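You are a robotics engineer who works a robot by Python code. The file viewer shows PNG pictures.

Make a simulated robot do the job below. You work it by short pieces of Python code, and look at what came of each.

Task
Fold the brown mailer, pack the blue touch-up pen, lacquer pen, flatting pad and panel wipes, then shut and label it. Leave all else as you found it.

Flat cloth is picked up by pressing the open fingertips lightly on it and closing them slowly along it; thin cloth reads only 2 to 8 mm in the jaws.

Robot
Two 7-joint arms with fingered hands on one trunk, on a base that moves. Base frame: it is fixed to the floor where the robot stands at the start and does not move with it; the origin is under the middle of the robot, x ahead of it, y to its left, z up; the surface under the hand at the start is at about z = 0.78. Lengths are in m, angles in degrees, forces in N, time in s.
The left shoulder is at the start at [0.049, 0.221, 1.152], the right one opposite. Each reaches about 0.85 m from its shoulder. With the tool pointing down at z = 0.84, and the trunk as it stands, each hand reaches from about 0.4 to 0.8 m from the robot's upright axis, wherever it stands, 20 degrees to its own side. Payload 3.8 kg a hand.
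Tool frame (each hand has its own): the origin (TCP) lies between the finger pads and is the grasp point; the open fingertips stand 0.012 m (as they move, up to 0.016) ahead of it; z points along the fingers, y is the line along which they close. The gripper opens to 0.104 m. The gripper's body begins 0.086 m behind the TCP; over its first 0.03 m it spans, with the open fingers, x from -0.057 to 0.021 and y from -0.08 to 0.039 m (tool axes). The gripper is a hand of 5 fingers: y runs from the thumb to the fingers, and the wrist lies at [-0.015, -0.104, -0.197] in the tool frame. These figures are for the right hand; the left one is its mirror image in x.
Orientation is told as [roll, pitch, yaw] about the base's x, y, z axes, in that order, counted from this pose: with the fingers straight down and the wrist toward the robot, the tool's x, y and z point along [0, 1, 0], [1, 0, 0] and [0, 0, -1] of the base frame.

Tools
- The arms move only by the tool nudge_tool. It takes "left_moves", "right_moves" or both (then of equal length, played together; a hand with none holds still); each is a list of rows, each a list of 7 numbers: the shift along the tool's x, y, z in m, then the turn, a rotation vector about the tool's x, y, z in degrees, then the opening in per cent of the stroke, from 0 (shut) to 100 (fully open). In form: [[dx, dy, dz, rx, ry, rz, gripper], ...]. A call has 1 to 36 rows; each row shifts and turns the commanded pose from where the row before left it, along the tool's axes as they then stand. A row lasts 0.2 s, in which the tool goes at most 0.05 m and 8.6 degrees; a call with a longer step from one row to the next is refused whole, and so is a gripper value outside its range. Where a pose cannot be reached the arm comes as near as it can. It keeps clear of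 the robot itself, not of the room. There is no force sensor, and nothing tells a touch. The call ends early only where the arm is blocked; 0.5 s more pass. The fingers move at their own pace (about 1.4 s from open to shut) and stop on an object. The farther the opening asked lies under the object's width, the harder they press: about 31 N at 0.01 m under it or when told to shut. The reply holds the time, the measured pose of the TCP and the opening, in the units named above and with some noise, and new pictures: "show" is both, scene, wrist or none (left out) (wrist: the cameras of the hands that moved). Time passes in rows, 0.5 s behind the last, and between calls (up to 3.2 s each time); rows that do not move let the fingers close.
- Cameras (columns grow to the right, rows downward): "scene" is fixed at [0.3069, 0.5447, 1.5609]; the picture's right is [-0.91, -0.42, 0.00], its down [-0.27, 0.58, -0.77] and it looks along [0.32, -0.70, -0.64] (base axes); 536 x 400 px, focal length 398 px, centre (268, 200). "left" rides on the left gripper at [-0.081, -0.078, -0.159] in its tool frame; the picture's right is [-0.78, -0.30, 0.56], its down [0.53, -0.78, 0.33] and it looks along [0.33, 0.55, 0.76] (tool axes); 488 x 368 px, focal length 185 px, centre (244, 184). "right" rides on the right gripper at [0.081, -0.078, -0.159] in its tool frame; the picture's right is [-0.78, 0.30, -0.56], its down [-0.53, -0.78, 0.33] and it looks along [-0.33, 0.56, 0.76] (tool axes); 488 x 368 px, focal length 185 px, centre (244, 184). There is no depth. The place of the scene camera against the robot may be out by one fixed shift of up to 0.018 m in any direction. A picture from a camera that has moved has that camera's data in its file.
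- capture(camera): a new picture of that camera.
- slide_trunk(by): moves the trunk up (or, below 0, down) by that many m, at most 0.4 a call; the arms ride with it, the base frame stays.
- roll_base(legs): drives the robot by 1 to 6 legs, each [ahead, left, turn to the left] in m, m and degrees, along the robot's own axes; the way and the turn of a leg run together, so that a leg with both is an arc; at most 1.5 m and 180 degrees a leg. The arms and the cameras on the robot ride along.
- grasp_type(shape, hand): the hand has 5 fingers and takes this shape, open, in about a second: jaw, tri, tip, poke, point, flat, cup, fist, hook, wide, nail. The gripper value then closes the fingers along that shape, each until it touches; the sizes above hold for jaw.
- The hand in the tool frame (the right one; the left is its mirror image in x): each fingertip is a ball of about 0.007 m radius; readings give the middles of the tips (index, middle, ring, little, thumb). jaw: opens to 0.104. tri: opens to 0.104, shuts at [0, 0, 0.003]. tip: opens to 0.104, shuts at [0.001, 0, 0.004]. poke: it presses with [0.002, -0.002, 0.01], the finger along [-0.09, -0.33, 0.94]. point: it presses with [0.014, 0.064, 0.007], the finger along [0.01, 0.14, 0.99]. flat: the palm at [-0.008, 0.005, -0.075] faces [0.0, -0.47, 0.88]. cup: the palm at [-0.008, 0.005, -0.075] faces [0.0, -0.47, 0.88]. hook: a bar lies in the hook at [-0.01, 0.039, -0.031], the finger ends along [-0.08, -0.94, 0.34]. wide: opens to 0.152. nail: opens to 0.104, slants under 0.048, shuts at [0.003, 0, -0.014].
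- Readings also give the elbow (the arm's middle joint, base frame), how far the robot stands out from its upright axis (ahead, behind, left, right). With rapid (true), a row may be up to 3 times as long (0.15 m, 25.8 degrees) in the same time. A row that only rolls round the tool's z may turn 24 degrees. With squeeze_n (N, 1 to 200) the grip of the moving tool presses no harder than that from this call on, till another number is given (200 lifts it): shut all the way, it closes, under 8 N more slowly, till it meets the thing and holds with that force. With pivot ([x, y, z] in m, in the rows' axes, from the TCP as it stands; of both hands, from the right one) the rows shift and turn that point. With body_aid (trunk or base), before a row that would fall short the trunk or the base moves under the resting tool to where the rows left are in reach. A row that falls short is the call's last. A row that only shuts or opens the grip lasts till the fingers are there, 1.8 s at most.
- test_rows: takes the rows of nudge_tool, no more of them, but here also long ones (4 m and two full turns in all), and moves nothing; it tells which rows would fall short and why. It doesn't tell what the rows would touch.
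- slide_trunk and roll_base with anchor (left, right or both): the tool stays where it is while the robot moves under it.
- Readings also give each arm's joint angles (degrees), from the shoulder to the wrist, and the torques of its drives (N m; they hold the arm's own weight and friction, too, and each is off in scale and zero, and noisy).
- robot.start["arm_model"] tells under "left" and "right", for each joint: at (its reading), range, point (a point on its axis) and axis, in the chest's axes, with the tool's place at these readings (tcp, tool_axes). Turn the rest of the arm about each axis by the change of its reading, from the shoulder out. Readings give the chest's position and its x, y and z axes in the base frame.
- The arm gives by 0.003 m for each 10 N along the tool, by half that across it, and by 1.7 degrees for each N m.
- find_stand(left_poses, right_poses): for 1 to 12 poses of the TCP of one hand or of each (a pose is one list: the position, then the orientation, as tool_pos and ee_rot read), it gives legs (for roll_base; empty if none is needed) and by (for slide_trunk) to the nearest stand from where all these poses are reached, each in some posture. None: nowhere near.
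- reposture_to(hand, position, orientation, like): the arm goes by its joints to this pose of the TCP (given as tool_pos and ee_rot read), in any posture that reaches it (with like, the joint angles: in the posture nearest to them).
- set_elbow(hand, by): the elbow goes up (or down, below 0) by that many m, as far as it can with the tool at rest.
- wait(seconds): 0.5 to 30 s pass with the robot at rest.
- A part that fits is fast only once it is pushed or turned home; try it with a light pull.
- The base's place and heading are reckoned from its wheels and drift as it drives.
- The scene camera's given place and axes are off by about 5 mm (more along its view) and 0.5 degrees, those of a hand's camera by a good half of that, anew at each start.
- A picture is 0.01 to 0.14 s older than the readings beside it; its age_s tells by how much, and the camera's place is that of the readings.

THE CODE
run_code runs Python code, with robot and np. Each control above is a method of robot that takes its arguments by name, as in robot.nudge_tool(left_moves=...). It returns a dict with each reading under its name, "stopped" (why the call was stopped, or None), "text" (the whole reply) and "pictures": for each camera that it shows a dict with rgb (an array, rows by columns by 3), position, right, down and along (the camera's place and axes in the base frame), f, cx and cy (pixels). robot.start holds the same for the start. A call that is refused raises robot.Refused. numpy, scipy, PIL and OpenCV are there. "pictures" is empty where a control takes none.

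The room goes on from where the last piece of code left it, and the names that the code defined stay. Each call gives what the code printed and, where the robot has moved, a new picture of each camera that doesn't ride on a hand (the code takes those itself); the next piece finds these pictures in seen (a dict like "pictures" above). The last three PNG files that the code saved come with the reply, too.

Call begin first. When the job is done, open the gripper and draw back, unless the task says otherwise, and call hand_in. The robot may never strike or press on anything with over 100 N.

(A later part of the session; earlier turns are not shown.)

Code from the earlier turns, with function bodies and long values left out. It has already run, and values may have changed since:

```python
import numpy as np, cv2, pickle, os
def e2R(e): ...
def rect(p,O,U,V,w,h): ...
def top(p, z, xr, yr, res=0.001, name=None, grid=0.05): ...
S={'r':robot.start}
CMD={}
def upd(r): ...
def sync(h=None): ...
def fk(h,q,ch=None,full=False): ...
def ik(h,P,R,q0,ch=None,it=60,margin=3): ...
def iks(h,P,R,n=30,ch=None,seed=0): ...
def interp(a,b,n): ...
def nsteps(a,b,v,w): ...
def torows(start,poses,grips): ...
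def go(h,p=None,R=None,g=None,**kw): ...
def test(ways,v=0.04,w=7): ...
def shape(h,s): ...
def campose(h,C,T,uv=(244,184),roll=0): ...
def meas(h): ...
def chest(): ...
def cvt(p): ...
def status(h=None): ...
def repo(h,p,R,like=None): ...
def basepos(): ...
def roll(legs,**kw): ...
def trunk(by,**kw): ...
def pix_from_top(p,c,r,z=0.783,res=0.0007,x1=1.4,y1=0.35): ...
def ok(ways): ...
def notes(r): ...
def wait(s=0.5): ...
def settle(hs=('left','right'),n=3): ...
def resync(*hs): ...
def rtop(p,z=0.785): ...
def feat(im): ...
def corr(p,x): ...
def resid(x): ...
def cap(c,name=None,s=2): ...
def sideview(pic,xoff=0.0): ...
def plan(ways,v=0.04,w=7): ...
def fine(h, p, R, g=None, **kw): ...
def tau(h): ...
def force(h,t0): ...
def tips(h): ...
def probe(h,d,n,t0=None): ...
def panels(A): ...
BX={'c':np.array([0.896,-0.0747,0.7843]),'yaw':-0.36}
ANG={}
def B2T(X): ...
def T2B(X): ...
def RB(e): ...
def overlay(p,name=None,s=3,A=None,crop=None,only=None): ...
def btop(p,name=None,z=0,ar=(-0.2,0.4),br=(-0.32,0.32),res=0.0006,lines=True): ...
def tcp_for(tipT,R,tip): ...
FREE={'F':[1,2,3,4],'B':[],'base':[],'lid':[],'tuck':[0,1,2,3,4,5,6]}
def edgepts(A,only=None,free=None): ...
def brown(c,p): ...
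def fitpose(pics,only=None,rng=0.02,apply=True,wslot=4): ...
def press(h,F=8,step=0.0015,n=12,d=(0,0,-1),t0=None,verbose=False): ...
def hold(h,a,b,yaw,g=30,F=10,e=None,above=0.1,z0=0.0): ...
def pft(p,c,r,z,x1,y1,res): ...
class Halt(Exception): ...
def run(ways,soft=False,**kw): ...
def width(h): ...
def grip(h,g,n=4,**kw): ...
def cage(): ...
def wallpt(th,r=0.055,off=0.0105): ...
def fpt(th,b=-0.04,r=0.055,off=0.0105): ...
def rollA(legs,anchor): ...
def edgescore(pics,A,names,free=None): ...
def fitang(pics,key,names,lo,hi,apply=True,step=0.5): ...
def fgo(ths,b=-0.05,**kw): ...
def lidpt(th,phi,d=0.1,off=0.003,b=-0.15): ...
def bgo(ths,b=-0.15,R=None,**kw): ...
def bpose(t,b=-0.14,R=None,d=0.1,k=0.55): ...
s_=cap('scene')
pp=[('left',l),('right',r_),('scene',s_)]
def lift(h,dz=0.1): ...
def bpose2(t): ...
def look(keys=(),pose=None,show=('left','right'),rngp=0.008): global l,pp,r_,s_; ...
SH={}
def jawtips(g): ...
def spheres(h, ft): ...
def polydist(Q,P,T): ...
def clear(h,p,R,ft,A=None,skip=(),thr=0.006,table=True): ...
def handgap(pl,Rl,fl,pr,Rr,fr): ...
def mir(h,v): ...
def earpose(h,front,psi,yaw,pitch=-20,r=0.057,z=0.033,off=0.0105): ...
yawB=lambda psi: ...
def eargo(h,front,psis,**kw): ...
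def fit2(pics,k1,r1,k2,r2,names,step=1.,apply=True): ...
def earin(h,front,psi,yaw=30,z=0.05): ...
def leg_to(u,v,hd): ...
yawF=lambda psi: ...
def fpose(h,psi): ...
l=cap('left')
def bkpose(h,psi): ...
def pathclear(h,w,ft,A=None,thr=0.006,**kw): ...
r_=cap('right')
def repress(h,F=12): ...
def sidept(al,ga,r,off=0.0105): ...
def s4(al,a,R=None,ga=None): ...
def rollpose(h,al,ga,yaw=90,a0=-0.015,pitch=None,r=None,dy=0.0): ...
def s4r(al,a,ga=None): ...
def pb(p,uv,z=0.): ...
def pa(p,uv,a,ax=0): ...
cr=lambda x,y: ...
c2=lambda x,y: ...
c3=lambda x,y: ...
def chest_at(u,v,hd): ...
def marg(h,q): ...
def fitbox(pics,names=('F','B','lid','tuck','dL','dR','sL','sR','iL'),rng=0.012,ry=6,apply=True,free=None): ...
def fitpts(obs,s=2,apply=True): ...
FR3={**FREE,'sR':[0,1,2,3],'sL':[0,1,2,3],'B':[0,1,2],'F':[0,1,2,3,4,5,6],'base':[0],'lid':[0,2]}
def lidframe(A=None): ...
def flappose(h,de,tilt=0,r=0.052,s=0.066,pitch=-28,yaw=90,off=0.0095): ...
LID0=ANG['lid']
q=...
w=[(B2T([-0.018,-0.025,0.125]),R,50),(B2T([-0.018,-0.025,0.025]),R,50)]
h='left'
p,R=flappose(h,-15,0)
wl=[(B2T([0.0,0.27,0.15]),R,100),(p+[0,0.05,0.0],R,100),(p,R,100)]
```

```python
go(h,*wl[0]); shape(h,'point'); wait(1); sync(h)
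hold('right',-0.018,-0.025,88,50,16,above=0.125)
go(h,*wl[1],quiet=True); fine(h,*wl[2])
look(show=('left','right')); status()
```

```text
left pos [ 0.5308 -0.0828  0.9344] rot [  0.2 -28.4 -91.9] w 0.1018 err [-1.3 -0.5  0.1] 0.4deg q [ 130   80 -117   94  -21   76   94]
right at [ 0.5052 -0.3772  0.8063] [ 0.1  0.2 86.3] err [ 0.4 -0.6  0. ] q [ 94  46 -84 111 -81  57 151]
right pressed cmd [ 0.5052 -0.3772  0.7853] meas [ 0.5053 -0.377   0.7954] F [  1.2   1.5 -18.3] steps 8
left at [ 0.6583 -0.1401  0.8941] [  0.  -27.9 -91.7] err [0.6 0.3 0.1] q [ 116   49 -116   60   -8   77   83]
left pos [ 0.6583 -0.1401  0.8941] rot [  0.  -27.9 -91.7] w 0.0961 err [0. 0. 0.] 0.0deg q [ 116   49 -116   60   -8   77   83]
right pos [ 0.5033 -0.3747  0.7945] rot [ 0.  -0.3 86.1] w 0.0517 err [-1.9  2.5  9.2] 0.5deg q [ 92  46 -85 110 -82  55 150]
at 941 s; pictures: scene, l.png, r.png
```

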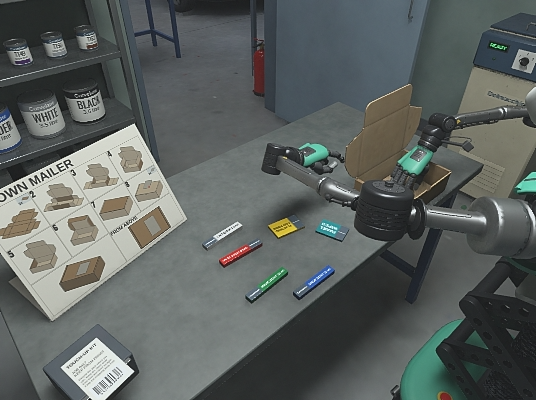

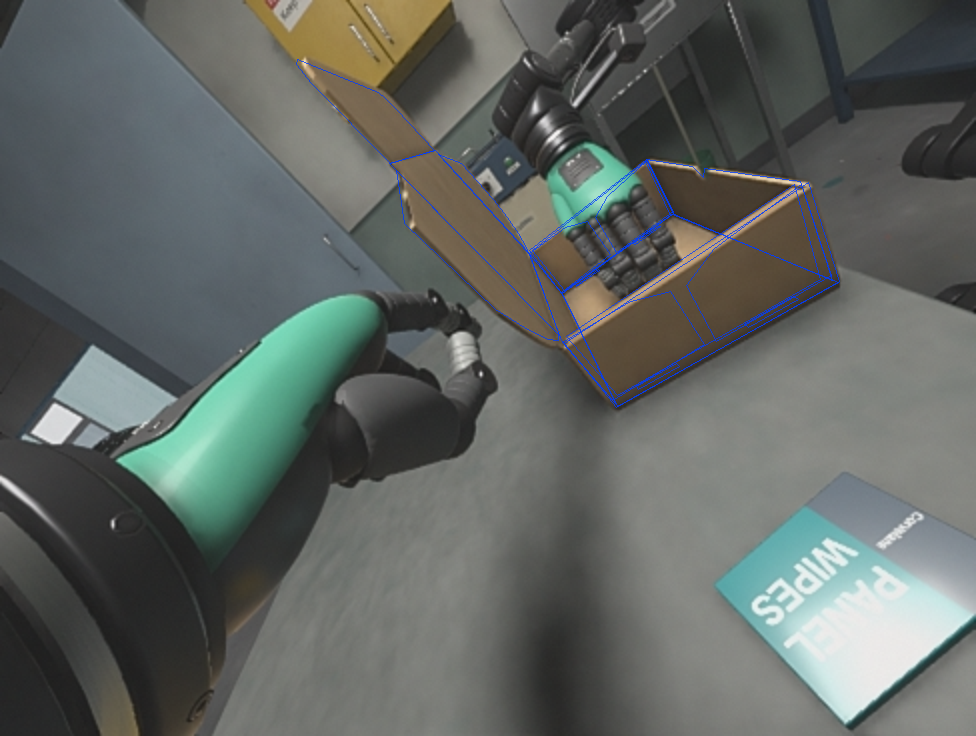

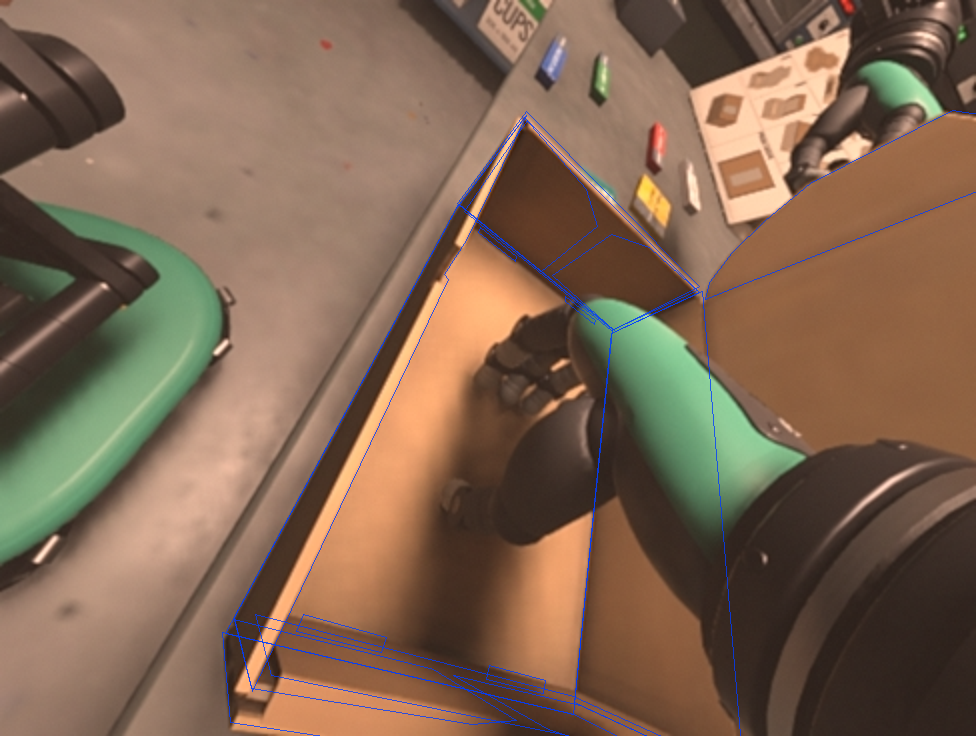

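```python
print(np.round(T2B(tips(h))[0]*1000))
def fitflap(key,rd,rl):
    best=sorted([(edgescore(pp,{**ANG,'lid':a},['tuck','lid'],FR3),a) for a in np.arange(rl[0],rl[1]+.1,0.5)],reverse=True)
    print('lid',[(round(float(s),2),float(a)) for s,a in best[:3]]); ANG['lid']=float(best[0][1])
    fitang(pp,key,[key],*rd,step=1)
t0=tau(h)
run({h:[flappose(h,de,tl) for de,tl in [(0,0),(15,6),(30,10)]]},v=0.01,quiet=True)
look(show=()); fitflap('dL',(5,50),(-6,25)); overlay(l,'a.png',2)
run({h:[flappose(h,de,tl) for de,tl in [(50,9),(70,5)]]},v=0.01,quiet=True)
look(show=()); fitflap('dL',(45,95),(-6,25)); overlay(l,'l.png',2); overlay(r_,'r.png',2); print(force(h,t0))
```

```text
[114. 162. 138.]
lid [(0.78, 11.5), (0.76, 12.0), (0.73, 11.0)]
dL [(19.0, 1.01), (25.0, 0.82), (23.0, 0.81)]
lid [(0.75, 10.0), (0.72, 10.5), (0.67, 9.5)]
dL [(66.0, 1.12), (71.0, 1.04), (75.0, 1.04)]
[-1.9739 -4.5773 -0.3532]
at 944 s; pictures: scene, a.png, l.png, r.png
```

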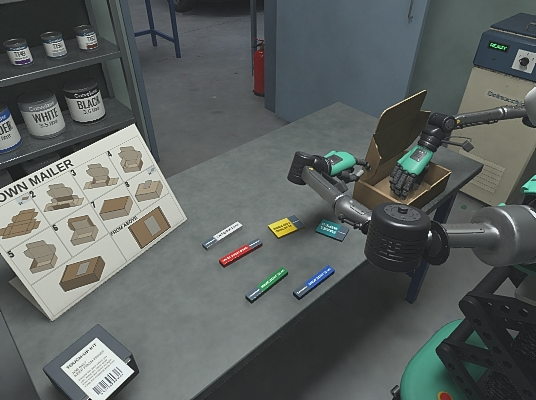

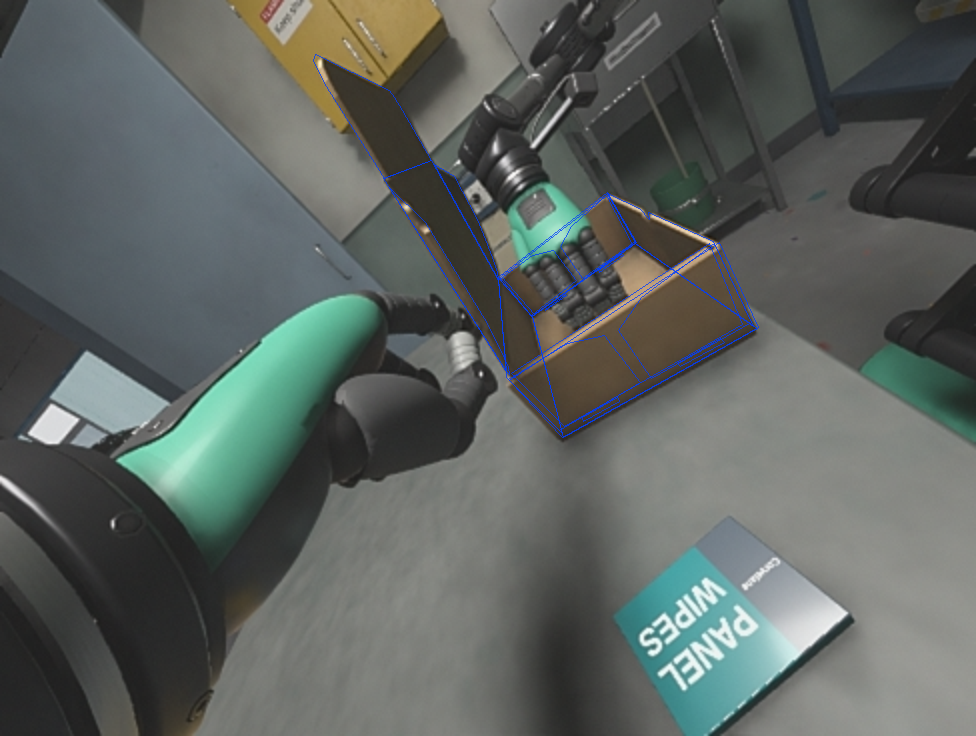

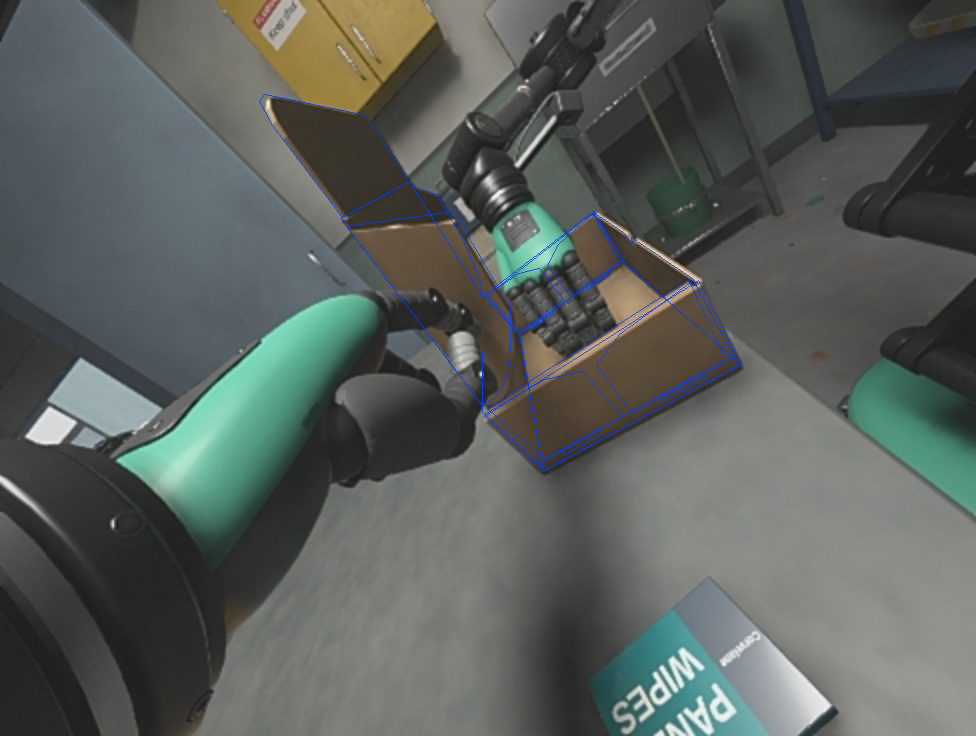

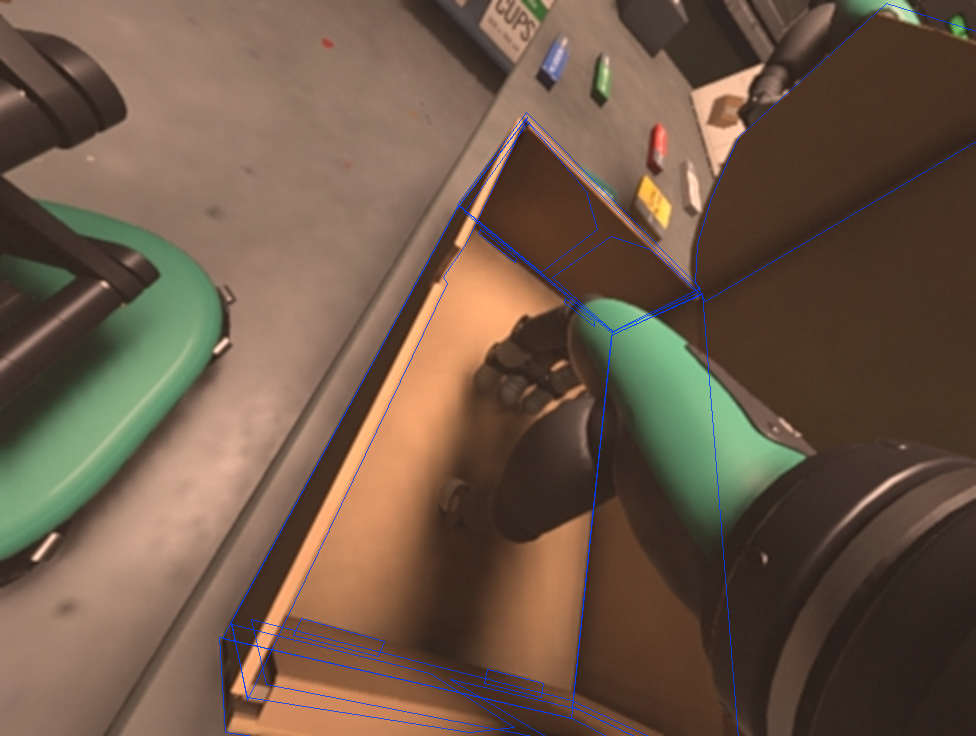

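```python
run({h:[flappose(h,de,tl) for de,tl in [(90,4),(108,1),(125,-1)]]},v=0.008,quiet=True)
look(show=()); fitflap('dL',(105,140),(-16,15)); overlay(r_,'a.png',2)
run({h:[flappose(h,de,tl) for de,tl in [(105,2),(85,4),(62,4)]]},v=0.012,quiet=True); wait(1)
look(show=()); fitflap('dL',(70,105),(-10,15)); overlay(l,'l.png',2); overlay(r_,'r.png',2)
```

```text
lid [(0.56, 1.5), (0.55, 1.0), (0.45, 0.5)]
dL [(125.0, 0.73), (123.0, 0.72), (118.0, 0.7)]
lid [(0.74, 1.5), (0.68, 1.0), (0.63, 2.0)]
dL [(80.0, 0.87), (84.0, 0.85), (82.0, 0.84)]
at 950 s; pictures: scene, a.png, l.png, r.png
```

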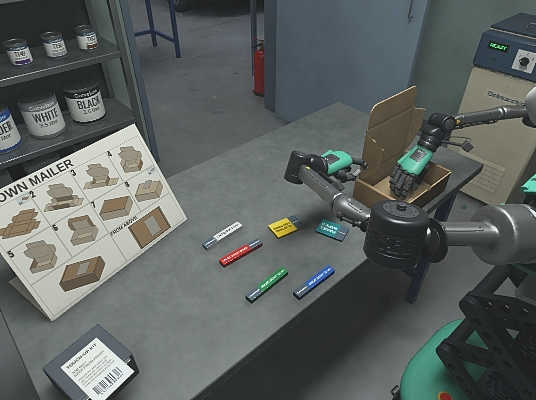

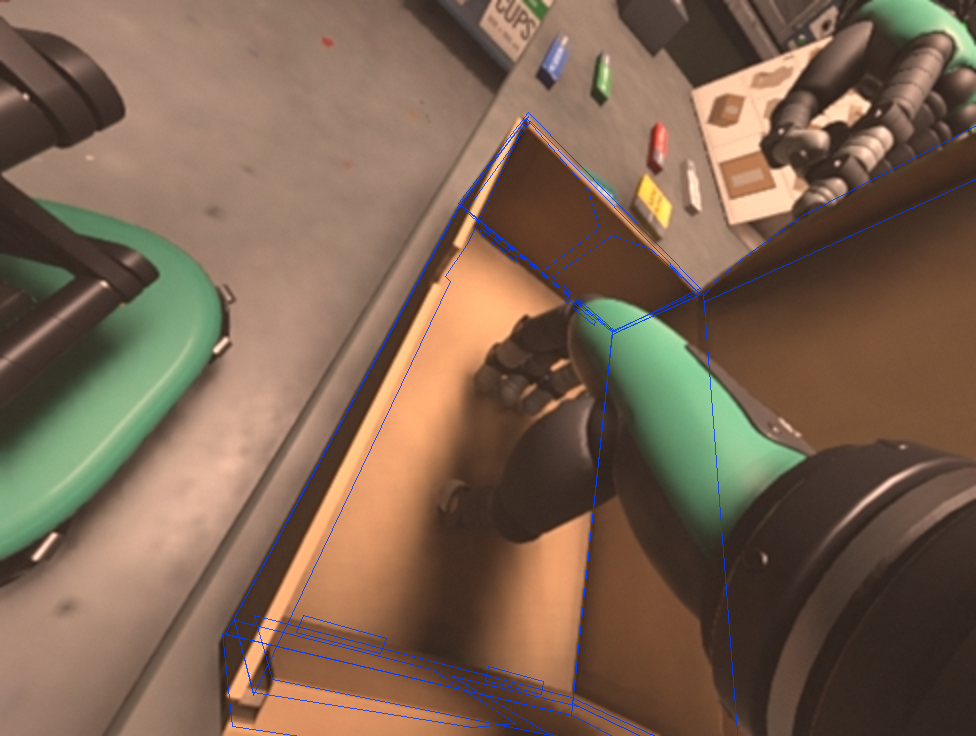

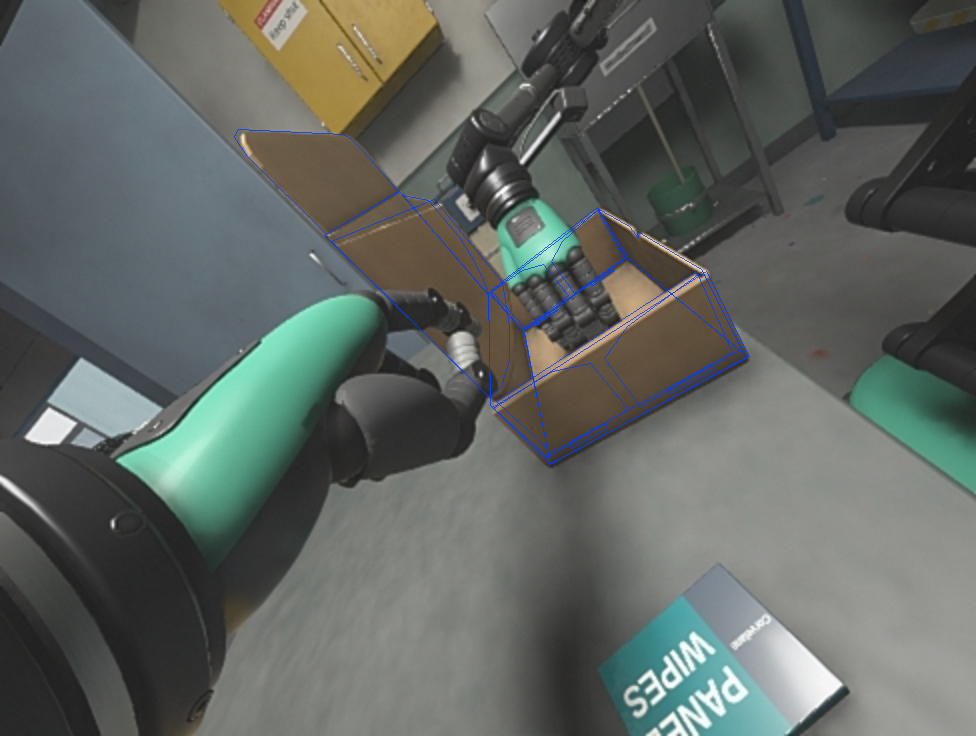

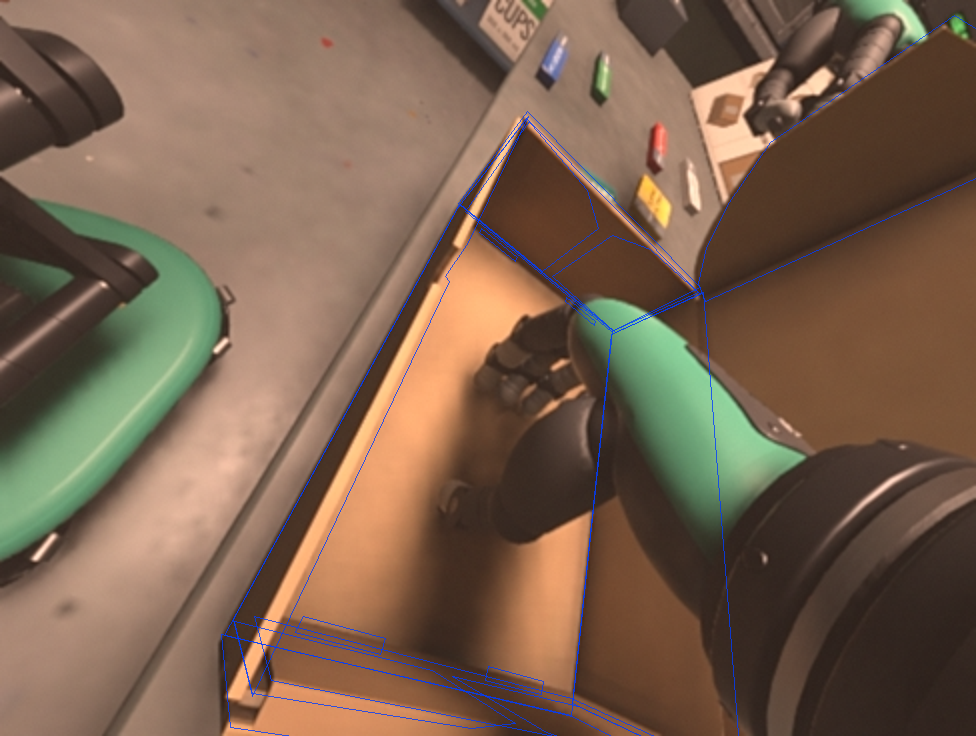

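```python
run({h:[flappose(h,de,tl) for de,tl in [(85,4),(108,2),(125,1),(136,0)]]},v=0.01,quiet=True); wait(0.5)
look(show=()); fitflap('dL',(115,150),(-16,15))
run({h:[flappose(h,de,tl) for de,tl in [(115,2),(90,4),(68,4)]]},v=0.012,quiet=True); wait(1)
look(show=()); fitflap('dL',(75,110),(-10,15)); overlay(r_,'r.png',4,crop=(300,0,488,170))
go(h,B2T([0.0,0.25,0.14]),quiet=True)
look(show=()); fitflap('dL',(75,110),(-10,15)); overlay(l,'l.png',2)
```

```text
lid [(0.64, -2.5), (0.57, -3.0), (0.5, -2.0)]
dL [(122.0, 0.57), (132.0, 0.57), (128.0, 0.57)]
lid [(0.76, 0.0), (0.76, -0.5), (0.65, -1.0)]
dL [(88.0, 1.02), (85.0, 1.01)]
lid [(0.8, 0.0), (0.78, -0.5), (0.74, 0.5)]
dL [(93.0, 1.04), (80.0, 1.01), (78.0, 1.0)]
at 956 s; pictures: scene, r.png, l.png
```

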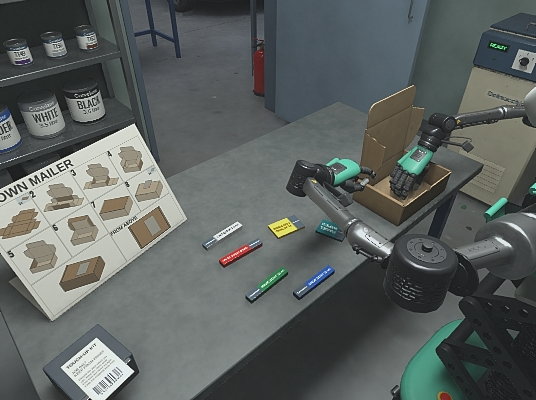

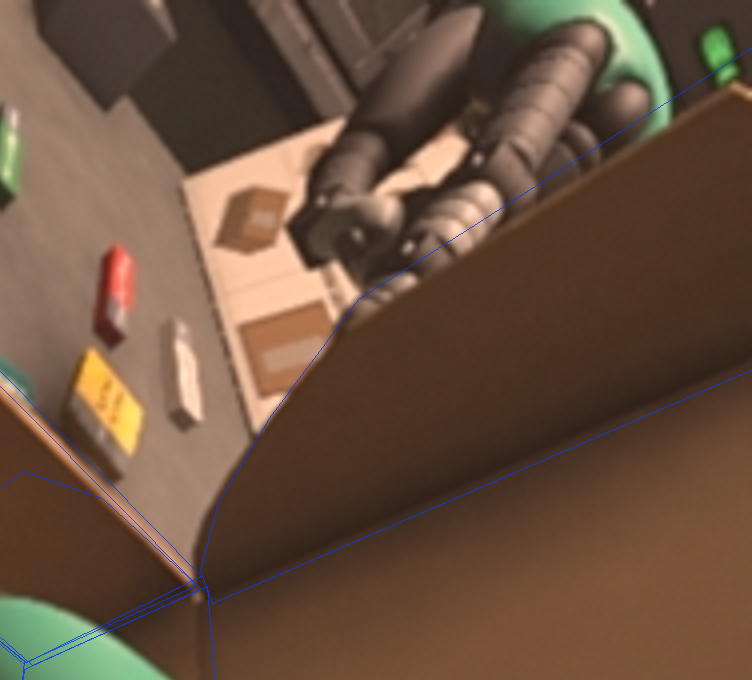

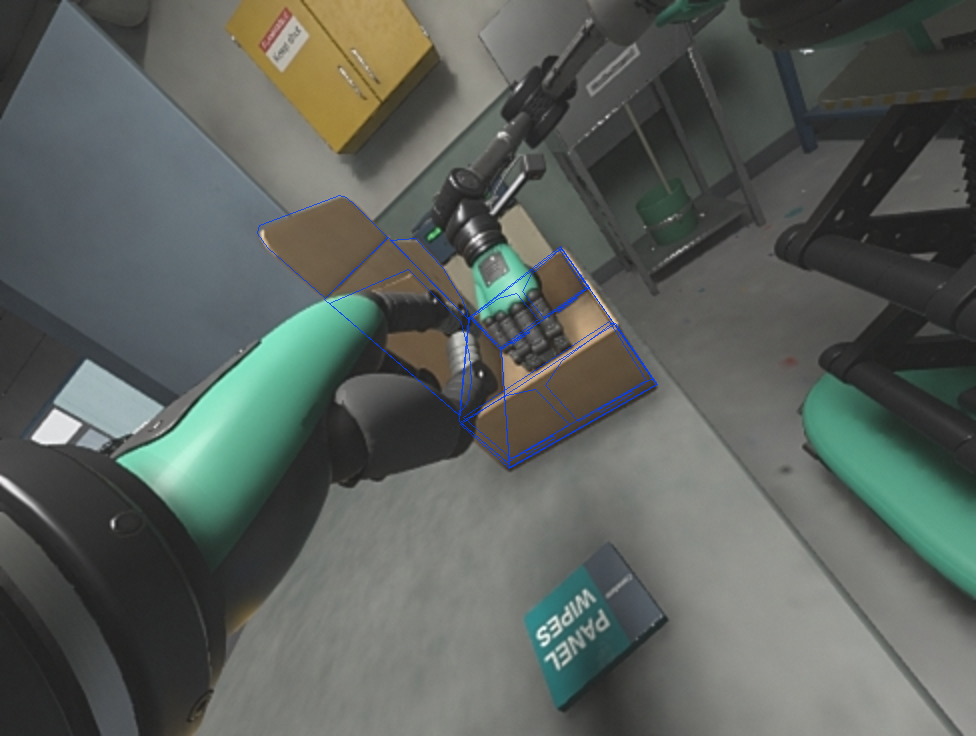

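```python
ANG['dL']=93
shape('left','jaw'); wait(1); sync('left')
lift('right',0.13)
R=RB([0,-28,90])
w=[(B2T([-0.02,-0.14,0.15]),RB([0,-10,90]),50),(B2T([0.0,-0.27,0.15]),R,50)]
print(pathclear('right',w,jawtips(50)),ok({'right':w})); run({'right':w})
shape('right','point'); wait(1); sync('right')
for yw,a,b in [(-88,-0.03,0.02),(-70,-0.025,0.0),(-60,-0.02,0.0),(-45,-0.02,0.0),(-30,-0.015,0.0)]:
    R=RB([0,0,yw]); out=[]
    for z in [0.125,0.07,0.02]: out+=clear('left',B2T([a,b,z]),R,jawtips(50),thr=0.008)
    q,e=ik('left',B2T([a,b,0.01]),R,S['r']['left_joint angles']); q2,e2=ik('left',B2T([a,b,0.01]),R,[84,42,-74,102,80,-58,-9])
    print(yw,out,np.round(q),round(e*1000),np.round(q2),round(e2*1000))
```

```text
True True
right pos [ 0.5145 -0.623   0.9319] rot [ -0.3 -28.4  88.2] w 0.0526 err [-0.7 -1.  -2.4] 0.5deg q [ 84  78 -64  93 -30  80 100]
-88 ['dL-wrist:4', 'dL-wrist:2'] [ 134.   36. -133.  114.  -47.   28.  136.] 0 [ 82.  46. -74. 114.  90. -61. -26.] 0
-70 [] [ 146.   23. -144.  119.  -56.    9.  169.] 0 [ 83.  45. -76. 119.  74. -59.   2.] 0
-60 [] [ 146.   22. -144.  115.  -48.   11.  169.] 29 [ 83.  45. -77. 121.  65. -60.  17.] 0
-45 [] [ 145.   22. -144.  111.  -38.   12.  169.] 78 [ 83.  44. -78. 125.  53. -66.  38.] 0
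-30 [] [ 141.   23. -144.  106.  -31.   12.  169.] 127 [ 82.  40. -79. 126.  44. -75.  56.] 0
at 966 s; pictures: scene
```

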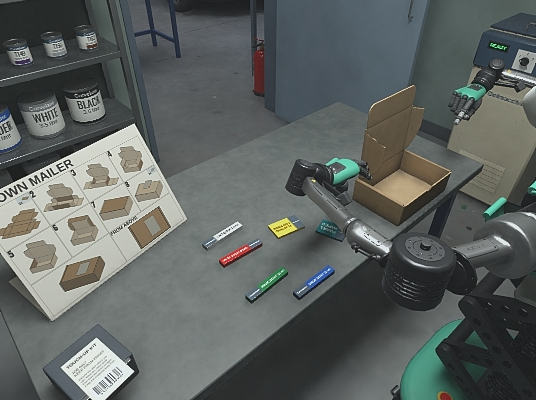

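```python
P=np.array([0.48,0.06,1.0])
w=[(P,None,50)]
if ok({'left':w}): run({'left':w})
R=RB([0,0,-50])
q,e=ik('left',P,R,[83,45,-77,121,65,-60,17]); print(q,e)
repo('left',P,R,like=q)
w=[(B2T([-0.06,0.06,0.16]),R,50),(B2T([-0.02,0.0,0.125]),R,50),(B2T([-0.02,0.0,0.025]),R,50)]
print(pathclear('left',w,jawtips(50)),ok({'left':w}))
run({'left':w[:2]})
look(show=())
fitbox(pp,names=('F','B','sR','sL'),rng=0.006,ry=2,free=FR3)
fitflap('dL',(75,110),(-10,10)); fitang(pp,'dR',['dR'],-8,15)
overlay(l,'l.png',2); overlay(r_,'r.png',2)
```

```text
left pos [0.4788 0.0594 1.0011] rot [ -0.2 -28.3 -92. ] w 0.0524 err [-1.2 -0.6  1.1] 0.1deg q [ 139   88 -112   79  -24  104   97]
[ 90.8899 101.5115 -52.8882 106.1836 123.6425 -82.7283 -39.0246] 4.413498894811155e-05
left pos [0.4804 0.0594 1.0001] rot [  0.1  -0.1 -51.9] w 0.0517 err [ 0.4 -0.6  0.1] 0.2deg q [ 92 101 -54 106 123 -83 -39]
True True
left pos [ 0.5061 -0.352   0.9093] rot [ -0.    0.2 -51.9] w 0.0517 err [ 2.5 -0.5  0. ] 0.2deg q [ 92  41 -66 123  72 -76  30]
[(np.float64(1.25), array([-0., -0.,  0.])), (np.float64(1.25), array([ 0., -0.,  0.])), (np.float64(1.25), array([0., 0., 0.])), (np.float64(1.25), array([ 0.1, -0.1, -0. ]))]
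{'c': array([ 0.5236, -0.3522,  0.7843]), 'yaw': np.float64(-1.7713821142222381)}
lid [(1.17, 1.0), (1.16, 0.5), (1.16, 0.0)]
dL [(93.0, 1.22), (87.0, 0.95), (85.0, 0.92)]
dR [(5.0, 1.11), (8.0, 0.97)]
at 978 s; pictures: scene, l.png, r.png
```

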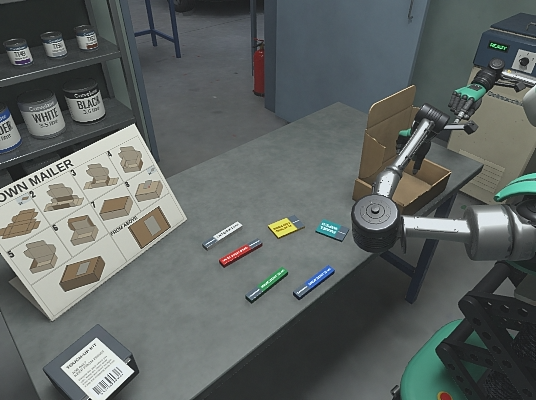

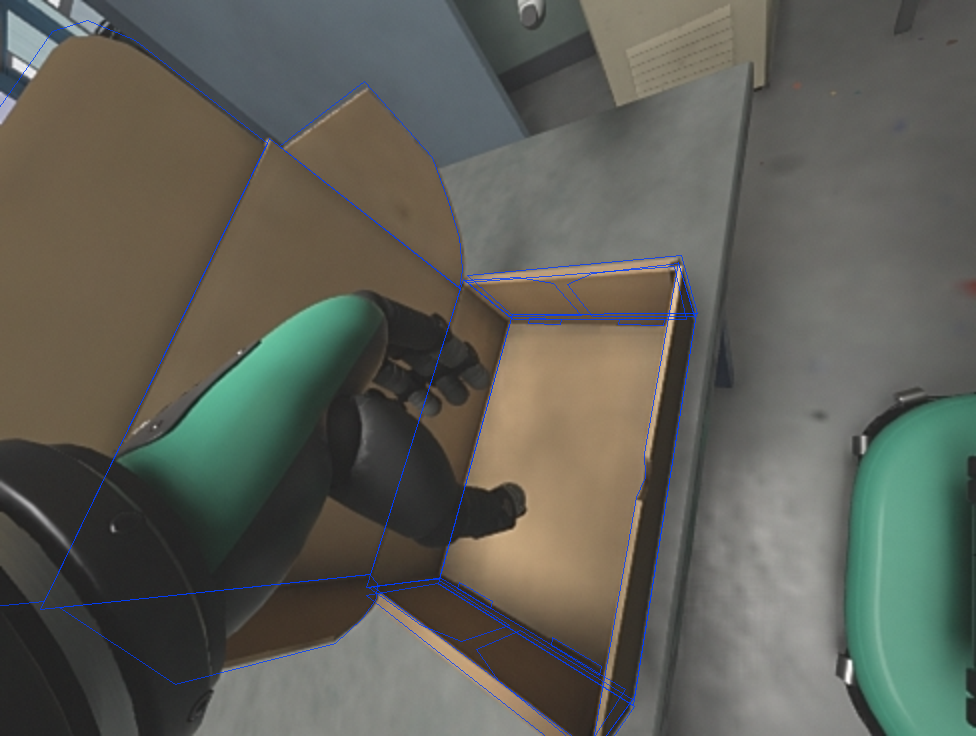

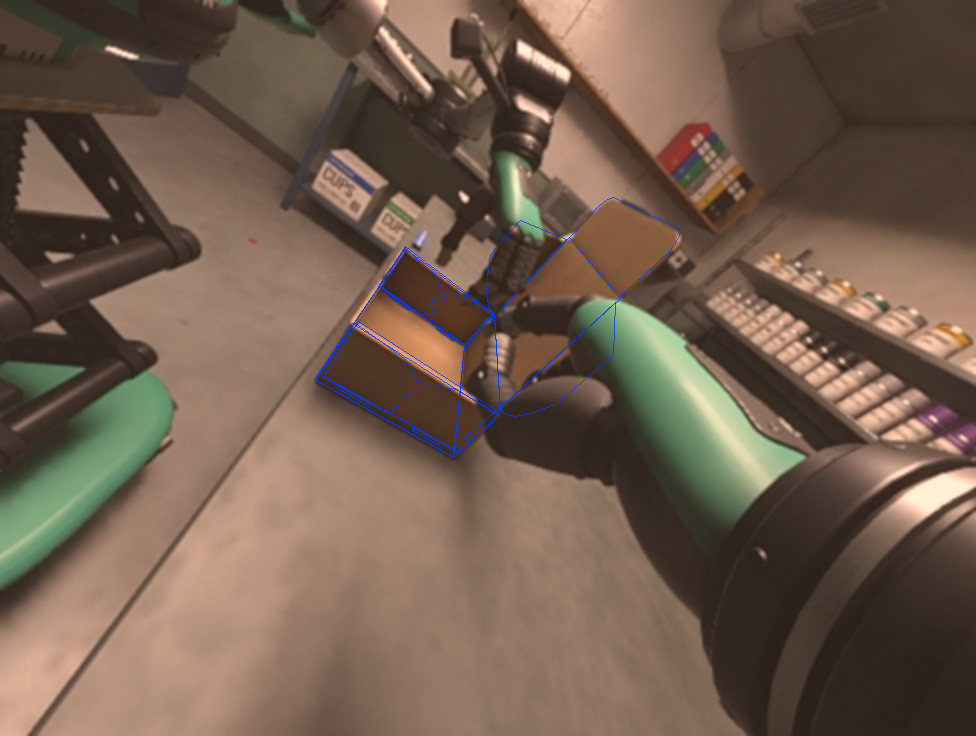

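```python
hold('left',-0.02,0.005,-50,50,16,above=0)
h='right'; LID0=0.5
p,R=flappose(h,-12,0)
wl=[(p+[0,-0.05,0.0],R,100),(p,R,100)]
wf=[flappose(h,de,tl) for de,tl in [(3,0),(15,5),(30,9),(50,8),(70,4),(90,1),(108,-1),(122,-3),(134,-4)]]
print(pathclear(h,wl,SH[('point',100)]),ok({h:wl+wf}))
go(h,*wl[0],quiet=True); fine(h,*wl[1])
run({h:wf[:5]},v=0.01,quiet=True)
look(show=()); fitflap('dR',(45,95),(-6,25)); overlay(l,'l.png',2); overlay(r_,'r.png',2)
```

```text
left at [ 0.5039 -0.3501  0.8083] [  0.    0.  -51.9] err [ 0.2 -3.5  2. ] q [ 80  44 -73 124  58 -66  29]
left pressed cmd [ 0.5039 -0.3501  0.7853] meas [ 0.5035 -0.3512  0.7951] F [  1.9  -0.9 -19. ] steps 9
True True
right at [ 0.6372 -0.5728  0.8962] [  0.  -28.   87.9] err [-0.   0.1  0.2] q [ 91  50 -70  63 -38  82  98]
lid [(0.84, 11.0), (0.78, 10.5), (0.71, 11.5)]
dR [(65.0, 0.76), (63.0, 0.76), (58.0, 0.68)]
at 993 s; pictures: scene, l.png, r.png
```

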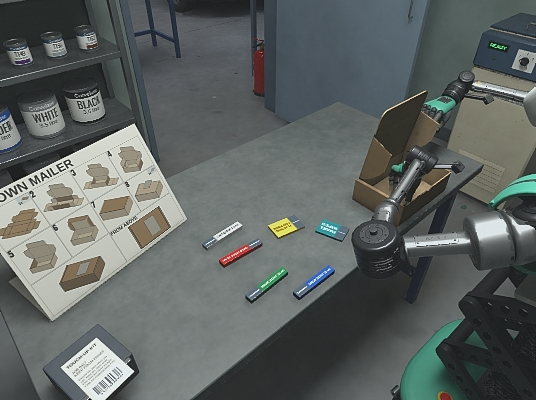

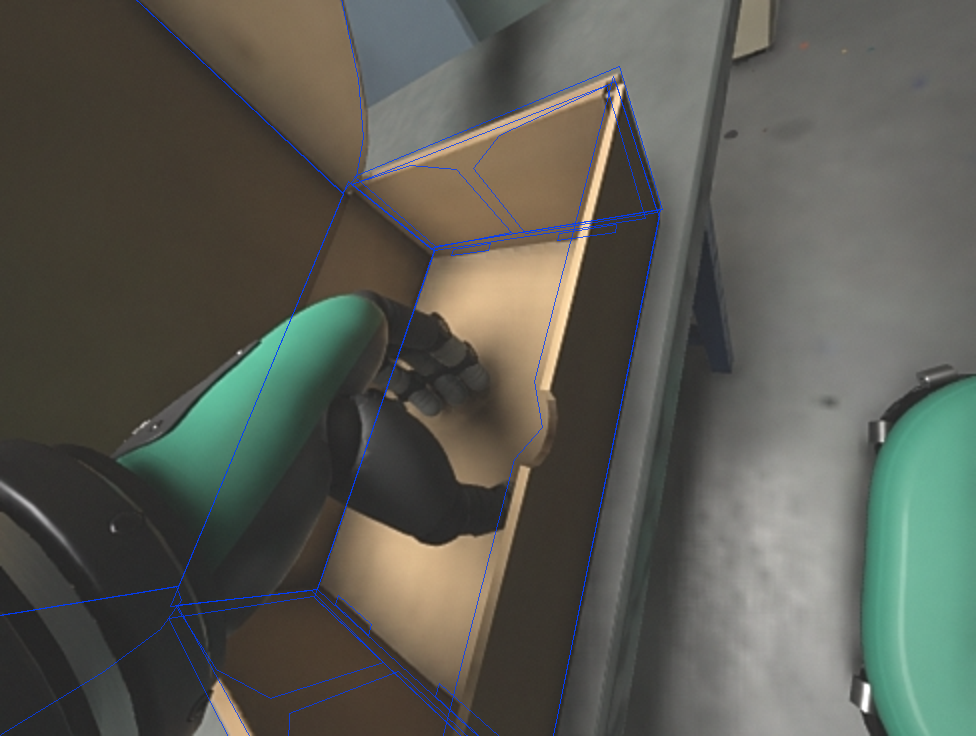

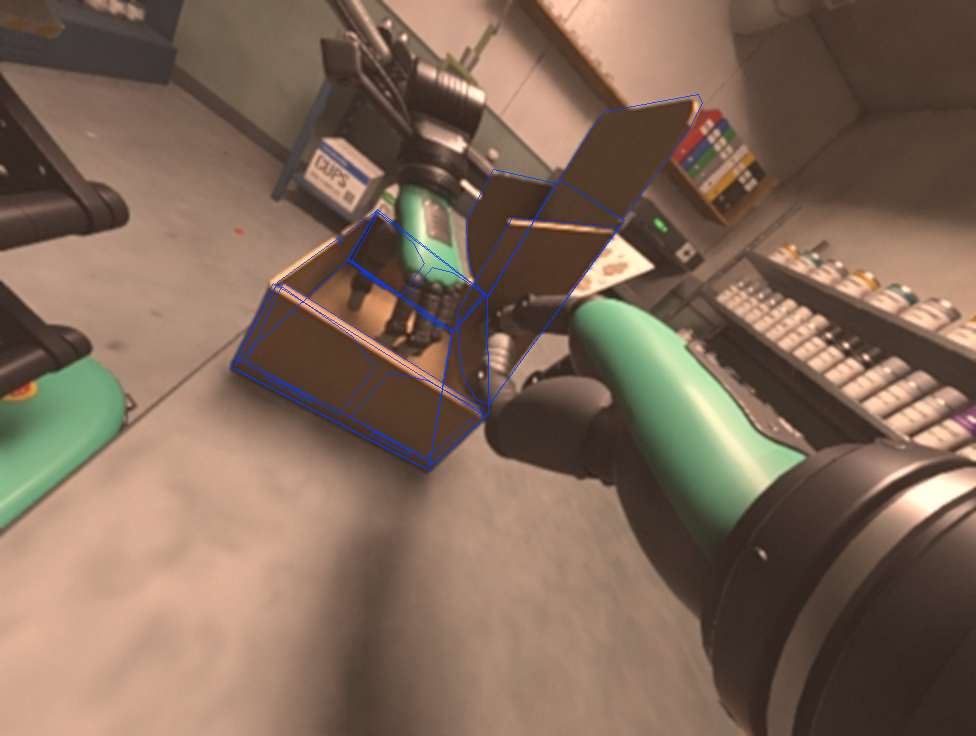

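```python
run({h:wf[5:]},v=0.008,quiet=True); wait(0.5)
run({h:[flappose(h,de,tl) for de,tl in [(115,-2),(90,0),(66,0)]]},v=0.012,quiet=True); wait(1)
look(show=()); fitflap('dR',(75,110),(-10,15)); overlay(l,'a.png',2)
go(h,B2T([-0.03,-0.25,0.15]),quiet=True)
look(show=()); fitflap('dR',(75,110),(-10,15)); fitang(pp,'dL',['dL'],75,110,step=1); overlay(r_,'r.png',4,crop=(80,40,380,280))
```

```text
lid [(0.88, 0.0), (0.85, 0.5), (0.83, 1.0)]
dR [(92.0, 0.65), (84.0, 0.43), (80.0, 0.39)]
lid [(0.87, 0.5), (0.87, 0.0), (0.86, 1.0)]
dR [(92.0, 1.02), (108.0, 0.61), (103.0, 0.59)]
dL [(99.0, 0.93), (95.0, 0.92), (105.0, 0.9)]
at 1000 s; pictures: scene, a.png, r.png
```

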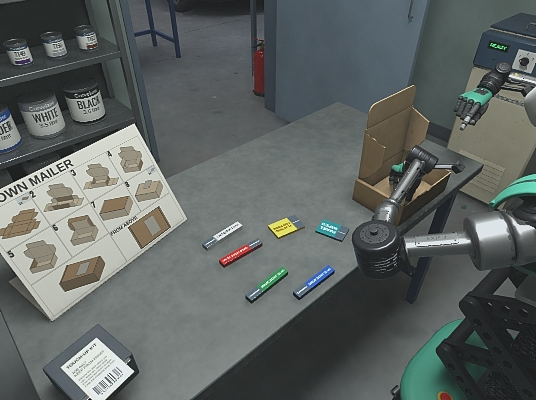

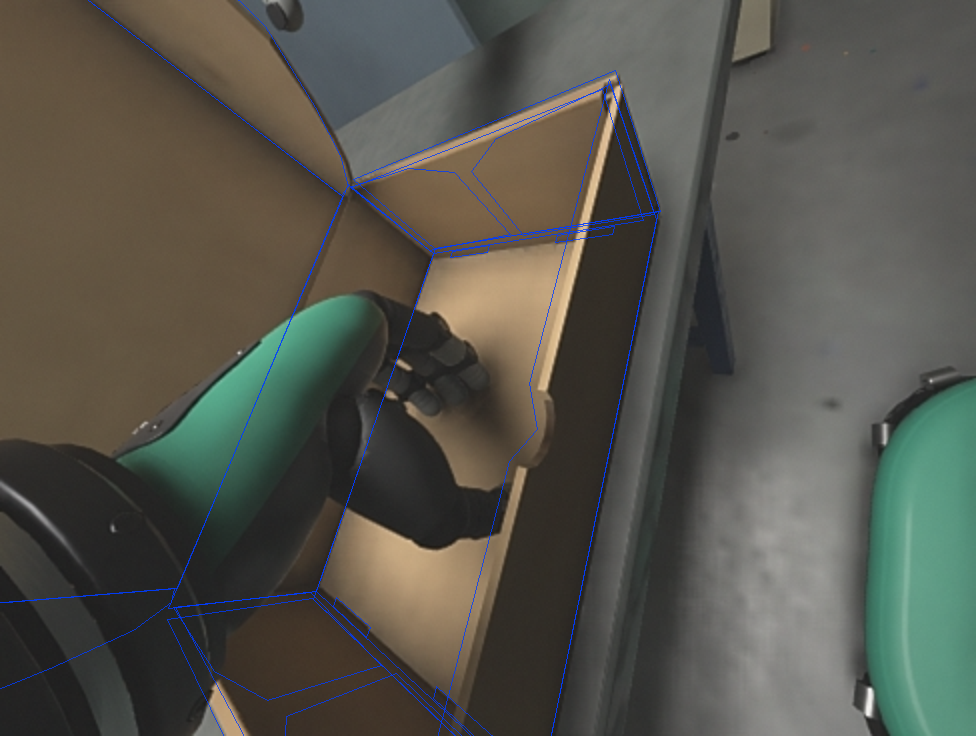

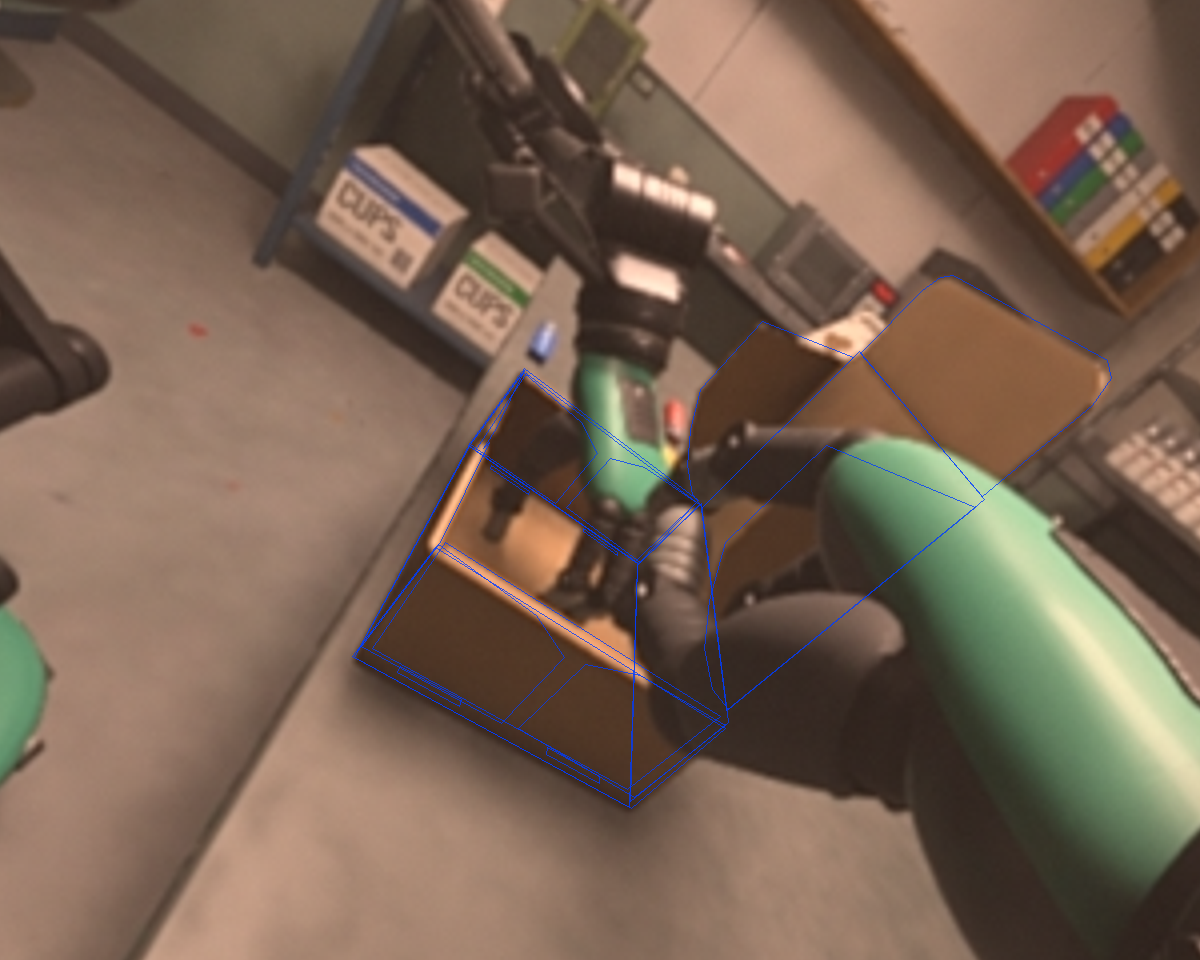

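```python
ANG.update(dL=93,dR=92,lid=0.5); LID0=0.5
w=[(np.array([0.40,-0.80,0.97]),None,None)]
if ok({'right':w}): run({'right':w})
shape('right','jaw'); wait(1); sync('right')
lift('left',0.12)
w=[(B2T([-0.1,0.08,0.16]),RB([0,0,-40]),60),(np.array([0.47,-0.05,0.93]),e2R([0,0,-15]),60)]
print(pathclear('left',w,jawtips(60)),ok({'left':w})); run({'left':w})
roll(leg_to(0.04,-0.22,0)); status()
look(show=('left',))
top(l,0.790,(0.40,0.80),(-0.15,0.30),0.0004,'t.png')
```

```text
right pos [ 0.4004 -0.801   0.9682] rot [ -0.3 -28.   88.5] w 0.096 err [ 0.4 -1.  -1.8] 0.3deg q [ 79  96 -60  79 -23 108  87]
TEST: left hand would fall short: row 2 (row 2: joint 4 at its end (1 is at the shoulder); short by 0.226 m and 26.0 degrees; another posture of the arm reaches the last pose; with body_aid the robot looks for a place from which the rows are in reach)
left fingertips at the last pose, as now bent (base frame): [[0.438, -0.251, 0.925], [0.449, -0.238, 0.925], [0.46, -0.225, 0.928], [0.471, -0.214, 0.941], [0.389, -0.206, 0.927]]
True False
NOTE: ['left hand out of reach, approached as far as the arm can: row 4 (row 4: joint 4 at its end (1 is at the shoulder); short by 0.025 m and 3.0 degrees)']
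STOPPED: None ['left'] chunk 0 of 9
left pos [ 0.4354 -0.2564  0.9444] rot [ -0.2   0.3 -40.4] w 0.0603 err [ -34.6 -206.4   14.4] 25.4deg q [ 92  63 -55 144  82 -81  41]
Traceback (most recent call last):
  File "code140", line 7, in <module>
    print(pathclear('left',w,jawtips(60)),ok({'left':w})); run({'left':w})
                                                           ~~~^^^^^^^^^^^^
  File "code38", line 6, in run
    if not r and not soft: raise Halt('move stopped')
                           ^^^^^^^^^^^^^^^^^^^^^^^^^^
Halt: move stopped
at 1008 s; pictures: scene
```

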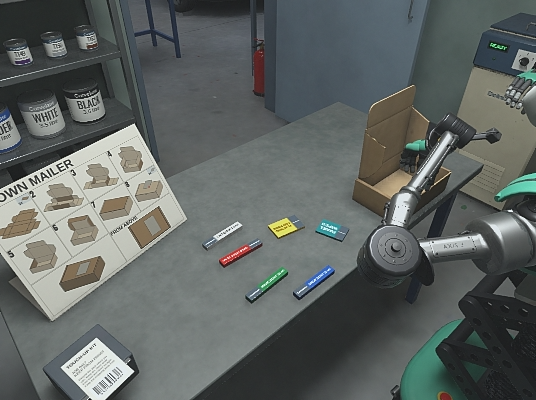

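```python
roll(leg_to(-0.02,-0.22,0)); trunk(0.06); status()
w=[(np.array([0.53,0.03,0.92]),e2R([0,0,-10]),60)]
if ok({'left':w}): run({'left':w})
look(show=('left',))
top(l,0.790,(0.40,0.80),(-0.15,0.30),0.0004,'t.png')
```

```text
base [-0.022  -0.2161 -0.1   ] stopped None
chest [-0.0011 -0.2192  1.1234] [ 0.9845 -0.0022 -0.1756] [-0.199, 0.258] stopped None
left pos [ 0.3618 -0.1257  1.0024] rot [ -0.5   0.3 -38.1] w 0.0603 err [0. 0. 0.] 0.0deg q [ 71  56 -42 140  75 -88  36]
right pos [ 0.3511 -0.6696  1.0273] rot [ -0.  -27.9  90.5] w 0.0981 err [0. 0. 0.] 0.0deg q [ 47  91 -32  74 -25 108  87]
left pos [0.5291 0.0313 0.9228] rot [  0.3   0.1 -10.3] w 0.0603 err [-0.9  1.3  2.8] 0.4deg q [ 61  62 -44 112  59 -74  31]
at 1013 s; pictures: scene, l.png, t.png
```

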